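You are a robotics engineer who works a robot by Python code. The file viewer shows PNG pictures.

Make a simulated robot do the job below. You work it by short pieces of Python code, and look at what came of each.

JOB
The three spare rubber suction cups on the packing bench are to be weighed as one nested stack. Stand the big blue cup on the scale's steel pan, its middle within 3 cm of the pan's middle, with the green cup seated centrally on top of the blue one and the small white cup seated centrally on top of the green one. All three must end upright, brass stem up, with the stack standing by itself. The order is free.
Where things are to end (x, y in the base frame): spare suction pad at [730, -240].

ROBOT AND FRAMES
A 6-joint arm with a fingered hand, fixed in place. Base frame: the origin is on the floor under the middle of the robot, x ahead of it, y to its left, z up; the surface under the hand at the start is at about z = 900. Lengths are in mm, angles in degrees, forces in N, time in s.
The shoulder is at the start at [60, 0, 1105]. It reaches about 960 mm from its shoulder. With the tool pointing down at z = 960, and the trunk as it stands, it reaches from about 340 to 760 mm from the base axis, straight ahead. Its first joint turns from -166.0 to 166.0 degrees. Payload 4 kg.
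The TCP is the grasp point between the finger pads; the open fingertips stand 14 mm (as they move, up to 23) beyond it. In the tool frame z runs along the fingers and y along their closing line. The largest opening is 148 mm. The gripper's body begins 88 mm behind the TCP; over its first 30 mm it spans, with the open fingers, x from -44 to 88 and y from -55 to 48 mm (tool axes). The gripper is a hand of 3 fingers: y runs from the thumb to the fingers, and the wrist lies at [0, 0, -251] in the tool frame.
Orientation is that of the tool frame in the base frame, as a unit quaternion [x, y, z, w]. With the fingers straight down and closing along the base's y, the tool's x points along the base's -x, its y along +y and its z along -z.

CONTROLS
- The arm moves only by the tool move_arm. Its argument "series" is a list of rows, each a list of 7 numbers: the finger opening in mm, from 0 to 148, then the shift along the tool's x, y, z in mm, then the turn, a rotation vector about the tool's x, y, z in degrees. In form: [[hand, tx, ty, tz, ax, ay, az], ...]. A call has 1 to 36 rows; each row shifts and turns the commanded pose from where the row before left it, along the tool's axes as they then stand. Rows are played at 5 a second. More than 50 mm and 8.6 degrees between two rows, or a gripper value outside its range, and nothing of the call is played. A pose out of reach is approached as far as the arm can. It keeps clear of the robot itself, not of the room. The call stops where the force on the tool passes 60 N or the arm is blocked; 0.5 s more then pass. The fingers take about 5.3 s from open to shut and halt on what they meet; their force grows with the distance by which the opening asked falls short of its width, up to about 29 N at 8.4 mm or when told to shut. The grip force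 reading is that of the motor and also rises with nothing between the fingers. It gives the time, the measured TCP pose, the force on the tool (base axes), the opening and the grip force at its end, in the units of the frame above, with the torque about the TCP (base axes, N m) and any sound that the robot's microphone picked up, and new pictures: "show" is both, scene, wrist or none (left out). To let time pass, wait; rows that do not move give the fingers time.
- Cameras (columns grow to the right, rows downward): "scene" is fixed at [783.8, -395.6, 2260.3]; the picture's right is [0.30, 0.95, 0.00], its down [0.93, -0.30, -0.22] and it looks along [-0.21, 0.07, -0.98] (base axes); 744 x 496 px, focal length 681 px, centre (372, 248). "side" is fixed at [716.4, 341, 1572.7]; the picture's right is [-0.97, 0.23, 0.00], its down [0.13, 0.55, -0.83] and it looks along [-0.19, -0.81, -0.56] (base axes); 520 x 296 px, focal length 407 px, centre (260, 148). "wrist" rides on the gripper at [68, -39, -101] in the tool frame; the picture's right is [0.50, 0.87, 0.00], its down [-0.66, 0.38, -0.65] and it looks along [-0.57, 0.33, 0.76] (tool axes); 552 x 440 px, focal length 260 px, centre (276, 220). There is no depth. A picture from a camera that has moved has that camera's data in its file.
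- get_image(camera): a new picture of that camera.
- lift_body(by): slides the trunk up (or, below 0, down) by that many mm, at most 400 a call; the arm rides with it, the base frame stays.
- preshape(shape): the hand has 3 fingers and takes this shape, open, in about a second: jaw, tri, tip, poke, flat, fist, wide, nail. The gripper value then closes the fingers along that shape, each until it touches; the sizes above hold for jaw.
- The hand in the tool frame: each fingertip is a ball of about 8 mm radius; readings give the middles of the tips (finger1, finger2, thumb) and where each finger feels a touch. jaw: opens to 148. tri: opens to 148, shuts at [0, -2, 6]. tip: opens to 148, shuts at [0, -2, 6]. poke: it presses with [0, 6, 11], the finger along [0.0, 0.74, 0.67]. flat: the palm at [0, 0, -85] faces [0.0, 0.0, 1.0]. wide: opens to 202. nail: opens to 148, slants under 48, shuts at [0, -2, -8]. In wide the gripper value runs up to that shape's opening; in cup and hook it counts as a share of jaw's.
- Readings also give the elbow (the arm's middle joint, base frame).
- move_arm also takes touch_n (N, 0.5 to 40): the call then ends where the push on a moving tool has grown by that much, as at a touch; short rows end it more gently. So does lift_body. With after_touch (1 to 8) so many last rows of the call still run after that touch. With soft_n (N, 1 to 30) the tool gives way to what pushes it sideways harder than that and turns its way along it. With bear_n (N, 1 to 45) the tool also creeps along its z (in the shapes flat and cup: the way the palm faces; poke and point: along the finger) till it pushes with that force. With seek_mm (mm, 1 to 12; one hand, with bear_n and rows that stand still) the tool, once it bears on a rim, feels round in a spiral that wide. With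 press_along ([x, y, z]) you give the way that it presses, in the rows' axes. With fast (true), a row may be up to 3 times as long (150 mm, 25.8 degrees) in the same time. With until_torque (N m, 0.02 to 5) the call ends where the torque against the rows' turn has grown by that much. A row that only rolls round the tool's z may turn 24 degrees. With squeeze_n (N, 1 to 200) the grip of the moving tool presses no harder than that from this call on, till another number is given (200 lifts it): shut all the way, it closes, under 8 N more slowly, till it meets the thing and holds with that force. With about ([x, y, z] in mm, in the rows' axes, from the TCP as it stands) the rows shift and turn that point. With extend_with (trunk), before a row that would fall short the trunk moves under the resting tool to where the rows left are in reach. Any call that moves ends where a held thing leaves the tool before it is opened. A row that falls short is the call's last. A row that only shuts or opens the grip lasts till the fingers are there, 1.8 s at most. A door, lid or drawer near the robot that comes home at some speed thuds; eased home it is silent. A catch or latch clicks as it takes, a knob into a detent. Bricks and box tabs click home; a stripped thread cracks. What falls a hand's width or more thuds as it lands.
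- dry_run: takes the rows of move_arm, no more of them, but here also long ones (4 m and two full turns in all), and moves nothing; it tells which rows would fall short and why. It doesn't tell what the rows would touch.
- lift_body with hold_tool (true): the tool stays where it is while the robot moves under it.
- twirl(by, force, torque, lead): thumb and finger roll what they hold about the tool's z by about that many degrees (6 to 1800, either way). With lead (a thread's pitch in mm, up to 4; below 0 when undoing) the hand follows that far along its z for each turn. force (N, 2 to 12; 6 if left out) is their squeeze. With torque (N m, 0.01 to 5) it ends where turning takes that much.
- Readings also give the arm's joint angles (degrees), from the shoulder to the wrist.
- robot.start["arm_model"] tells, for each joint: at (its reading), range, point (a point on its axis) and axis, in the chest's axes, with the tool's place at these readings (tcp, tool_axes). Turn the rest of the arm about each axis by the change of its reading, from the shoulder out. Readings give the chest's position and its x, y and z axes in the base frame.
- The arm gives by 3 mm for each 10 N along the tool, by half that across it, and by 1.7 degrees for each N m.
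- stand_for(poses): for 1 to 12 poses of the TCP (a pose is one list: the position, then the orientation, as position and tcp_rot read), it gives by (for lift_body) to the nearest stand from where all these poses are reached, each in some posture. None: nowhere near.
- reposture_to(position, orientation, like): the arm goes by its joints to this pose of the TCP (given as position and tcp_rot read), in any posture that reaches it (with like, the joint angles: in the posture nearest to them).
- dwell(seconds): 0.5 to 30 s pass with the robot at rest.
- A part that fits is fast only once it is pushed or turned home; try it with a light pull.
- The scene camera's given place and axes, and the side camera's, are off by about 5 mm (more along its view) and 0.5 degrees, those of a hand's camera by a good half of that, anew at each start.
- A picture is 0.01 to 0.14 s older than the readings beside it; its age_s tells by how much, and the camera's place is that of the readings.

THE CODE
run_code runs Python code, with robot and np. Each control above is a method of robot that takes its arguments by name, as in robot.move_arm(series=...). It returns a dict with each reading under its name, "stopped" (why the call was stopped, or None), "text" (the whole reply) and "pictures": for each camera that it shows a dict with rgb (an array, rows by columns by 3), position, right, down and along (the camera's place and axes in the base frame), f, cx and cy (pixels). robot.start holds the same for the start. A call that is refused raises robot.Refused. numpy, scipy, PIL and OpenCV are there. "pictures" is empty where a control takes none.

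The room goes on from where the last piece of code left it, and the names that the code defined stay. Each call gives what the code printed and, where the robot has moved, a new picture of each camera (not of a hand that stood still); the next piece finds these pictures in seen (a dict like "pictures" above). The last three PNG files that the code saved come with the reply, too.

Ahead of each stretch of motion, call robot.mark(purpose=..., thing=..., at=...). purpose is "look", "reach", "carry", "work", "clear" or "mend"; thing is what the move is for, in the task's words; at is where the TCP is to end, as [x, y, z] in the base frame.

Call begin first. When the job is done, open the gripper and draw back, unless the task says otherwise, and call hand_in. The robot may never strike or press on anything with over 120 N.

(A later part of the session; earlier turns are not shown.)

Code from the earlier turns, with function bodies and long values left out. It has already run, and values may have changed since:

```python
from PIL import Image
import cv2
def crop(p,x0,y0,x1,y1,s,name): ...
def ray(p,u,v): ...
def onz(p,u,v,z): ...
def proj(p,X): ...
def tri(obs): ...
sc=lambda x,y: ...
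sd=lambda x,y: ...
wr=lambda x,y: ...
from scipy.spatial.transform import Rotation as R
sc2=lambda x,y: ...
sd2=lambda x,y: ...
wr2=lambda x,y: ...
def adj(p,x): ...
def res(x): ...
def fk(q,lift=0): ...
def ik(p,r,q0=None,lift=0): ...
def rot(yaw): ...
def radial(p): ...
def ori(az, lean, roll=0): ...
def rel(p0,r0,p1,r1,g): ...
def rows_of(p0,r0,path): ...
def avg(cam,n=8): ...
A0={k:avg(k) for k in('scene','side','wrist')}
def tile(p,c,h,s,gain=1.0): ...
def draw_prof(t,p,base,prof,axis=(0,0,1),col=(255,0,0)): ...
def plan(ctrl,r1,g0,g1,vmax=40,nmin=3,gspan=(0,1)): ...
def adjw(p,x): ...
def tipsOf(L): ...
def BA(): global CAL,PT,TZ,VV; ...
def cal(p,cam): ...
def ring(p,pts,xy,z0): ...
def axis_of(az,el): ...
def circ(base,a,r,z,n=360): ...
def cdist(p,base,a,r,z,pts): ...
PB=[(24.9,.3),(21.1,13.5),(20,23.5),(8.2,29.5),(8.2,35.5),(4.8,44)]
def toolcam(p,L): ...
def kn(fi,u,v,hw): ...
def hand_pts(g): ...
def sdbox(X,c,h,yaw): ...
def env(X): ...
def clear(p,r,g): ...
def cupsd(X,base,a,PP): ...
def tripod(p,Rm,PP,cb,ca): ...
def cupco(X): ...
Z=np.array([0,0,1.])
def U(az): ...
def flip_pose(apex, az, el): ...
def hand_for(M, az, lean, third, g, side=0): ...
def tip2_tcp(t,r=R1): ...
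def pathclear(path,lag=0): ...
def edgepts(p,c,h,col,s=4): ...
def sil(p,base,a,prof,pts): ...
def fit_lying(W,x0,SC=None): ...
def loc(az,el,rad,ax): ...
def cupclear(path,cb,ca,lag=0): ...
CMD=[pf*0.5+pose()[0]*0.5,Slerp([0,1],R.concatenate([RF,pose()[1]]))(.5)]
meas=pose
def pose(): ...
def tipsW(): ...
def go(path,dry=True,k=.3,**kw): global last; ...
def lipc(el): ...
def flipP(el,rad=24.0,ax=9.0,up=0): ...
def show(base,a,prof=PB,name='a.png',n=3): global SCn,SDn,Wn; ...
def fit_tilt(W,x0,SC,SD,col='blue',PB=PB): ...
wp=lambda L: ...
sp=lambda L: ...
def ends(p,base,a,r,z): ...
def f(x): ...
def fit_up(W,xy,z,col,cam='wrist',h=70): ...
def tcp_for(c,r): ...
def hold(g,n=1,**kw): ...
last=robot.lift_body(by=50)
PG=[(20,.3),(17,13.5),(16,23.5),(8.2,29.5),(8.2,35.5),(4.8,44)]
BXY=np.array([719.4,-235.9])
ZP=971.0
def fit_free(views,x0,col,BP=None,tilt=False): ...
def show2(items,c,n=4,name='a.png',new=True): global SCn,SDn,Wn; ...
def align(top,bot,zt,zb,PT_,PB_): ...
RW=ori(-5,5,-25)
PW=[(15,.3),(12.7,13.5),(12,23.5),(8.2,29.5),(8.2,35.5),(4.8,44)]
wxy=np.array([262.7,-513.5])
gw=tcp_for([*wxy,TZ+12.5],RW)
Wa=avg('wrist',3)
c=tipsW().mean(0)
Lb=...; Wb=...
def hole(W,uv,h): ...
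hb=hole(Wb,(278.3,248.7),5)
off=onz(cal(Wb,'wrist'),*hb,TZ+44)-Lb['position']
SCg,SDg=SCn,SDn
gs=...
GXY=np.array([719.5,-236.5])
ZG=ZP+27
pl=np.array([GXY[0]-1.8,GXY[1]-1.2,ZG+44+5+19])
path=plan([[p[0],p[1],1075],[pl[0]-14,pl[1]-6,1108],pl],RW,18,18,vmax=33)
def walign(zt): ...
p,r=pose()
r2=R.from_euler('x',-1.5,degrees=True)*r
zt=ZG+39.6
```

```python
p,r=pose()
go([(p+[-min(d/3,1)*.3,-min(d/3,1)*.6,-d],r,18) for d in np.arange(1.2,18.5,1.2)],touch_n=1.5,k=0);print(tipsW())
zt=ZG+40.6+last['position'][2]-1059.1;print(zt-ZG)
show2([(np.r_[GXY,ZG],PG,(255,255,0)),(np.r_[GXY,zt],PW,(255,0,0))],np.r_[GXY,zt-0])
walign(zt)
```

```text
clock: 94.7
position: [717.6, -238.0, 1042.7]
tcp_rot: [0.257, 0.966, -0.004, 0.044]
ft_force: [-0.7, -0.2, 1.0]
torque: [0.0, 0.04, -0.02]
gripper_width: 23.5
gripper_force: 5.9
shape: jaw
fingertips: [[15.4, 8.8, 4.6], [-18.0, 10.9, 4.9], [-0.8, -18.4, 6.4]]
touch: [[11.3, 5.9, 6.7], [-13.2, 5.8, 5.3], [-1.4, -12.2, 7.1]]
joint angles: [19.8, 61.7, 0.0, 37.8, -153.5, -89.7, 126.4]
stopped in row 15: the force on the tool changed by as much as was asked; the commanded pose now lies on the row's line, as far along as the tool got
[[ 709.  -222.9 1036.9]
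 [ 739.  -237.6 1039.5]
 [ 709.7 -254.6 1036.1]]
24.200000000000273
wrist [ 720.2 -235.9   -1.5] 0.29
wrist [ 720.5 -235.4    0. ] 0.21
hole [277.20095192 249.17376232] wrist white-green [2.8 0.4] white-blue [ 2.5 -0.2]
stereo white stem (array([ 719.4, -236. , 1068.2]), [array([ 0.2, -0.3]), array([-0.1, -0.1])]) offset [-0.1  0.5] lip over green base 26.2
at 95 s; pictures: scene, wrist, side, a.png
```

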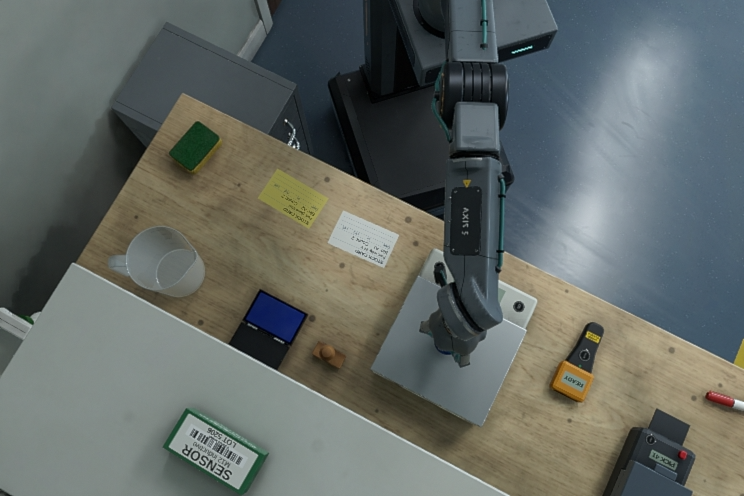

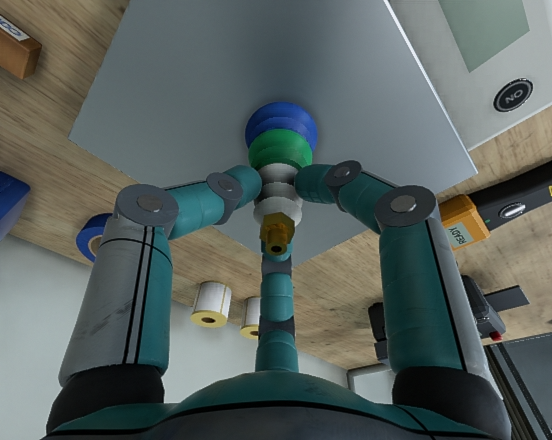

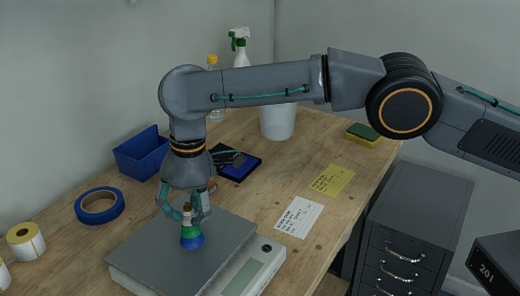

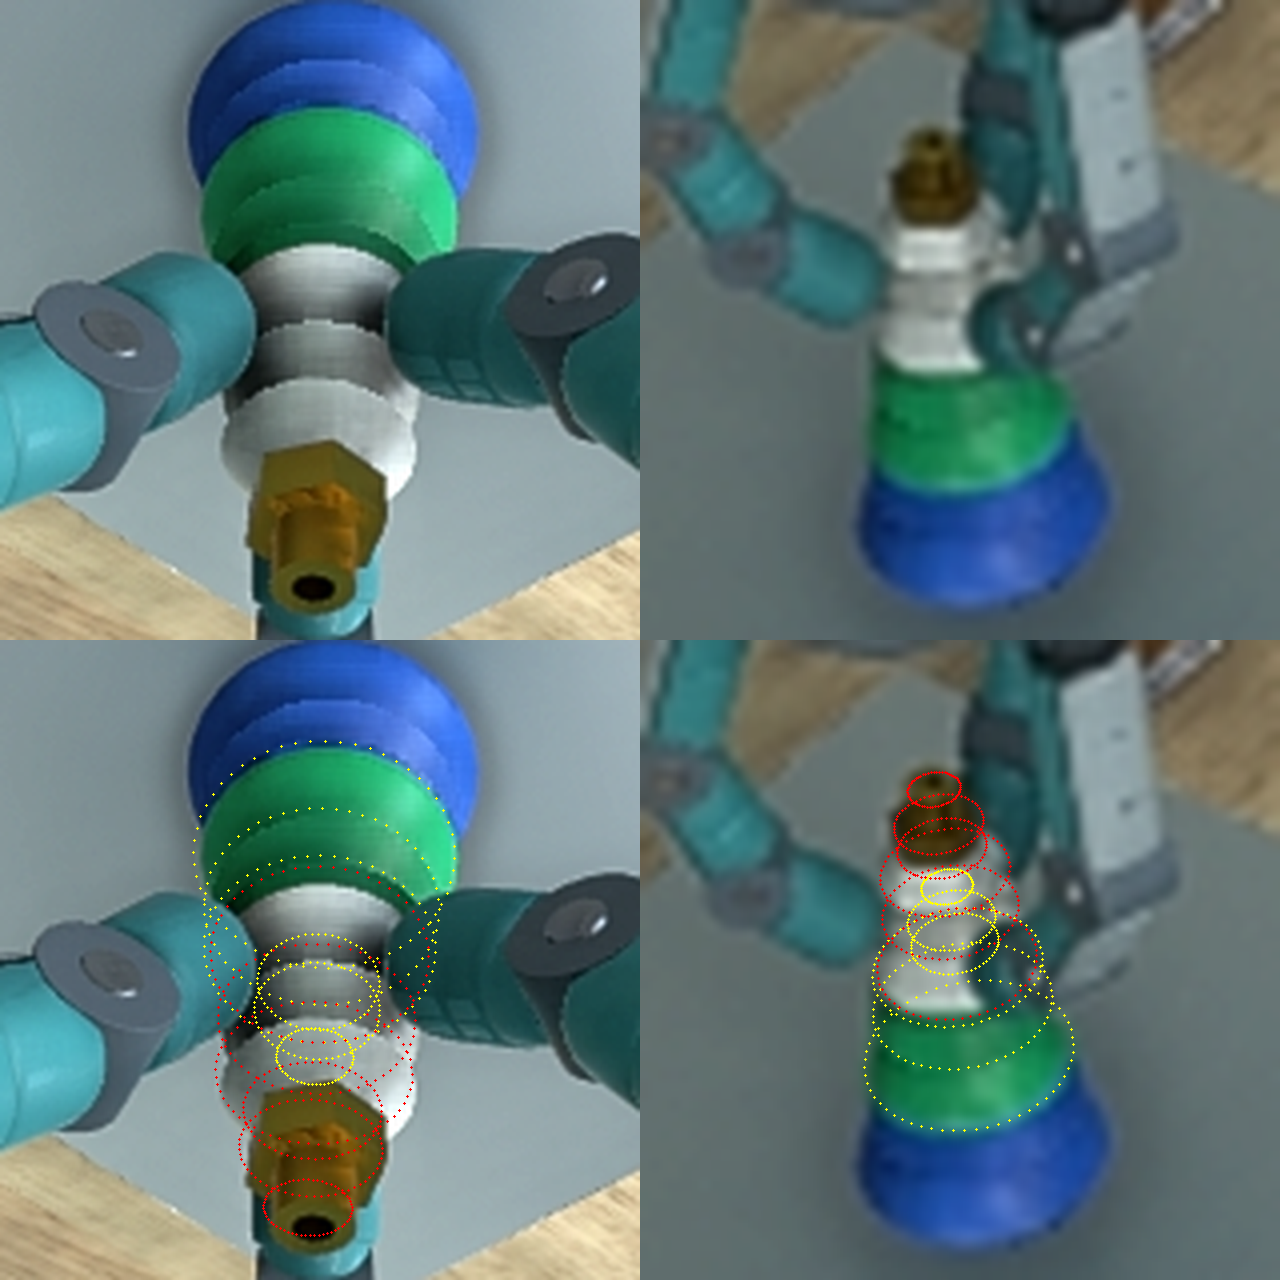

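```python
robot.mark(purpose='clear',thing='small white cup',at=[610,-250,1150])
hold(50)
Wr=avg('wrist',2)
p,r=pose()
path=plan([p+[-3,0,52],p+[-10,0,92],[610,-250,1150]],r,50,80,vmax=24,gspan=(0,.6))
print(cupclear(path,np.r_[GXY,ZG+26.2],Z,2))
go(path)
SCn=avg('scene',8);SDn=avg('side',8);Wn=avg('wrist',4)
ims=[];raw=[]
for W,cam,h,s in((SCn,'scene',25,10),(SDn,'side',31,8),(Wn,'wrist',62,4)):
    c=cal(W,cam);t=tile(W,proj(c,[*BXY,ZP+45]),h,s,1.3);raw.append(cv2.resize(t[0].copy(),(500,500)))
    draw_prof(t,c,np.r_[BXY,ZP],PB[:1]);draw_prof(t,c,np.r_[BXY,ZP+26.5],PG[:1],Z,(255,255,0));draw_prof(t,c,np.r_[BXY,ZP+53],PW[::5],Z,(255,0,255));ims.append(cv2.resize(t[0],(500,500)))
Image.fromarray(np.vstack([np.hstack(raw),np.hstack(ims)])).save('a.png')
s=cal(SCn,'scene');d=cal(SDn,'side')
print('white stem',tri([(s,*hole(SCn,proj(s,[*GXY,ZP+97]),2)),(d,*hole(SDn,proj(d,[*GXY,ZP+97]),2))]))
b=fit_free([(SCn,'scene'),(SDn,'side')],[*BXY,ZP],'blue')
pc=np.mean([onz(s,*sc2(*uv)[1:],971) for uv in [(293,206),(54,667),(611,955),(833,478)]],0);print('pan middle',pc,np.linalg.norm(pc[:2]-b[:2]),np.linalg.norm(b[:2]-[730,-240]))
df=np.abs(SCn['rgbf']/SCn['rgbf'].mean()-A0['scene']['rgbf']/A0['scene']['rgbf'].mean()).mean(2)
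Image.fromarray(np.clip(df*500,0,255).astype(np.uint8)).save('b.png')
```

```text
clock: 95.9
position: [717.9, -238.1, 1042.6]
tcp_rot: [0.257, 0.966, -0.005, 0.044]
ft_force: [0.3, 0.3, -0.8]
mean force: [-0.1, -0.12, 0.15]
torque: [-0.04, -0.01, -0.01]
gripper_width: 50.5
gripper_force: 0.0
shape: jaw
fingertips: [[28.5, 15.7, 5.8], [-27.4, 15.8, 5.7], [0.0, -32.6, 6.0]]
joint angles: [19.8, 61.7, 0.0, 37.8, -153.6, -89.6, 126.4]
err [ 0.3 -0.1 -0.1]
[5, 6, 14, 25, 41, 51, 58, 65, 73, 82, 88, 91]
clock: 98.8
position: [608.7, -250.6, 1150.2]
tcp_rot: [0.257, 0.966, -0.005, 0.044]
ft_force: [-0.5, 0.1, 0.3]
torque: [0.0, -0.02, -0.05]
gripper_width: 79.5
gripper_force: 0.0
shape: jaw
fingertips: [[41.3, 24.2, 6.0], [-41.0, 22.9, 4.8], [-0.6, -48.5, 5.7]]
joint angles: [24.7, 37.6, 0.0, 67.0, -155.6, -83.1, 118.8]
err [-1.3 -0.6  0.2]
white stem (array([ 721.7, -237.9, 1066.7]), [array([0.1, 0.2]), array([ 0.2, -0. ])])
blue [ 719.19 -236.11  970.1    -0.     -0.  ] 0.29
pan middle [ 734.28732926 -238.23202063  971.        ] 15.243142496931492 11.487159206973768
at 99 s; pictures: scene, wrist, side, a.png, b.png
```

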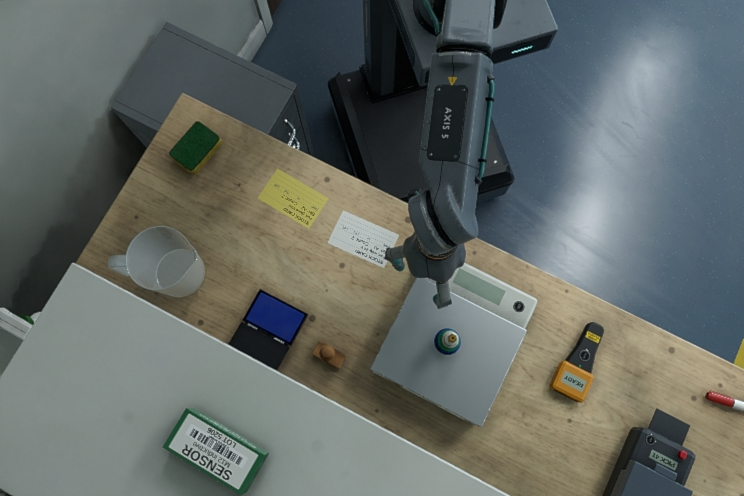

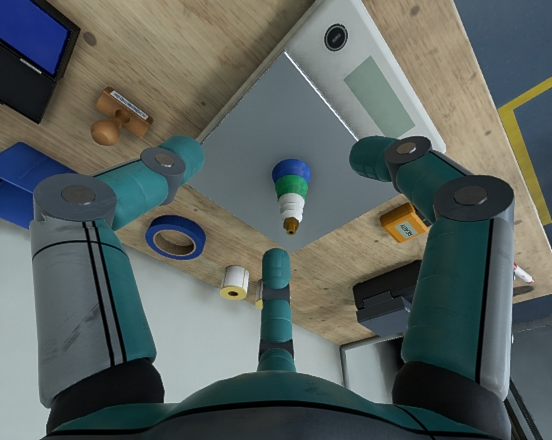

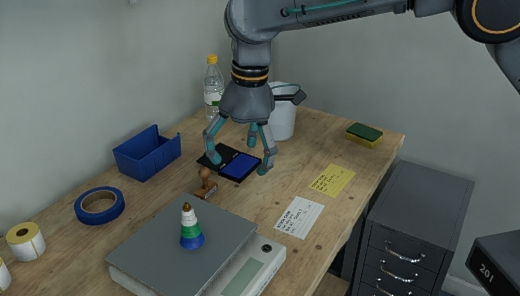

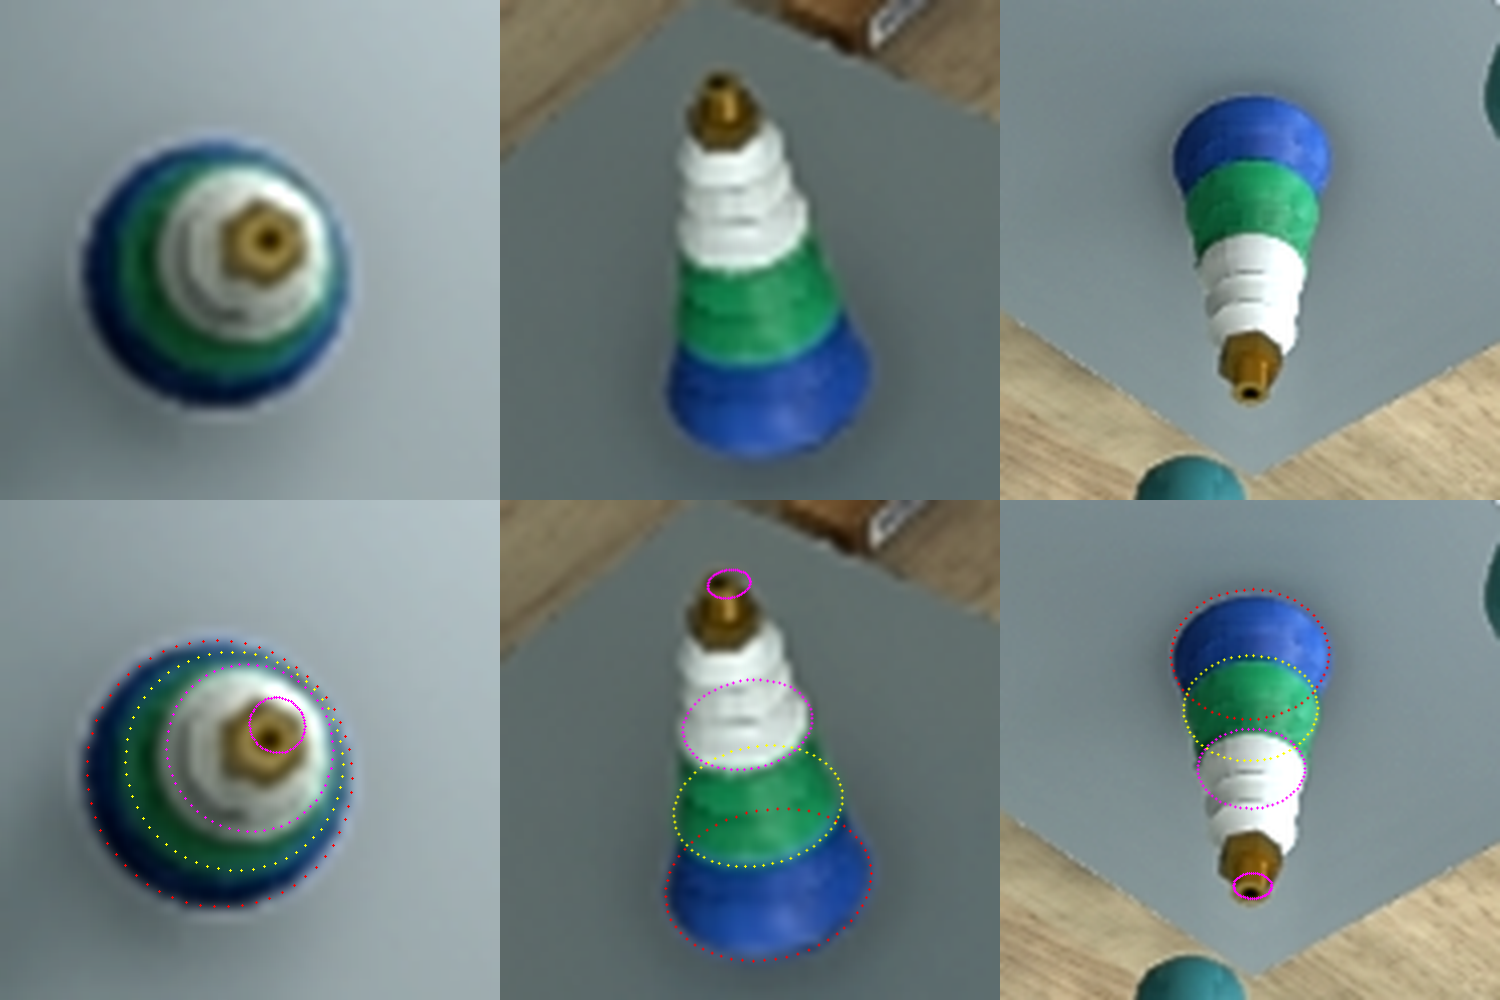

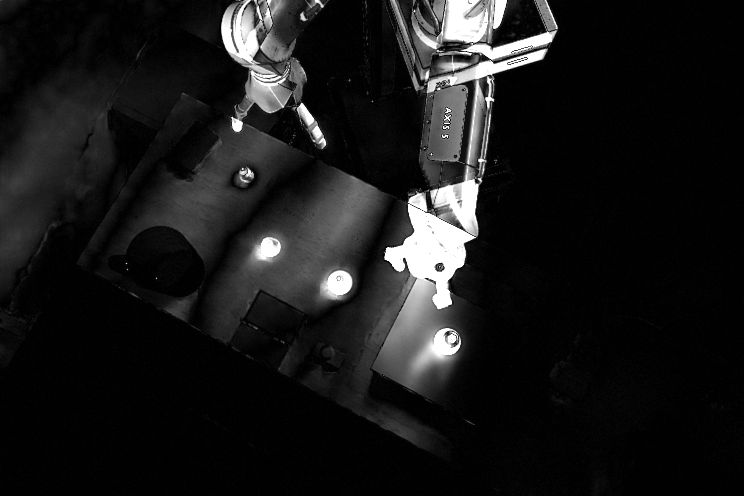

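```python
w=cal(Wn,'wrist');uv=proj(w,[721.7,-237,1067])
h0=hole(Wn,uv,3);s0=hole(SCn,proj(s,[721.7,-237.9,1066.7]),2)
robot.dwell(seconds=3)
W9=avg('wrist',4);S9=avg('scene',6)
print(h0,hole(W9,uv,3),s0,hole(S9,proj(s,[721.7,-237.9,1066.7]),2))
Image.fromarray(np.hstack([tile(W,(291,197),50,5,1.2)[0] for W in (Wn,W9)])).save('a.png')
```

```text
[291.19891945 232.60166994] [291.24553009 232.5773105 ] [452.97808171 338.01841136] [452.97308052 338.019897  ]
at 102 s; pictures: scene, wrist, side, a.png
```

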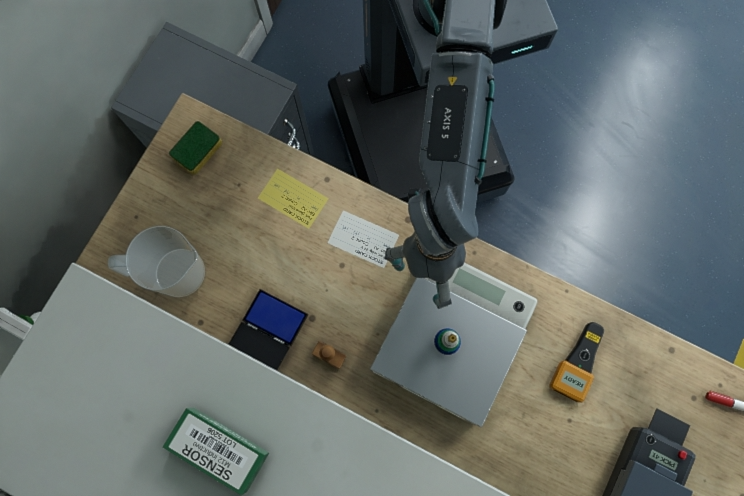

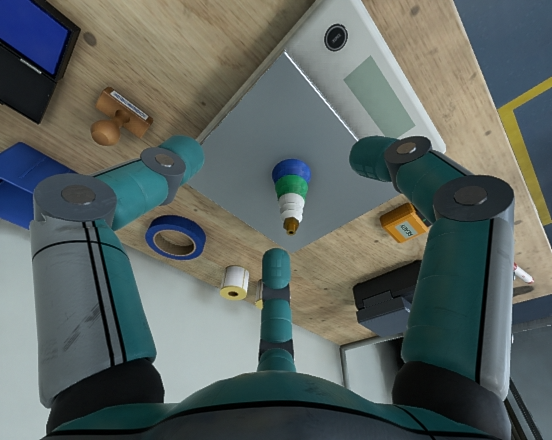

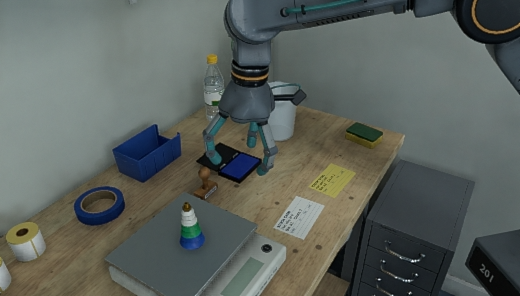

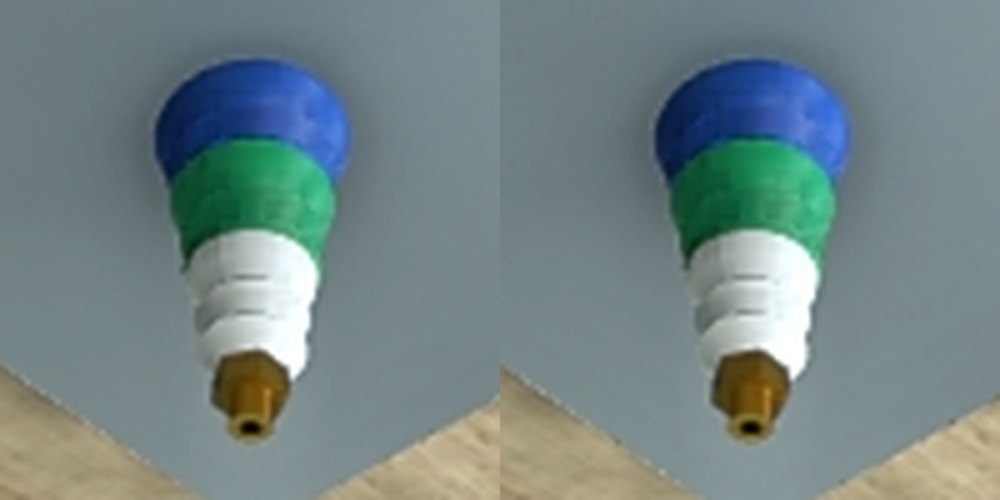

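Request:
hand_in()

```text
Handed in.
```

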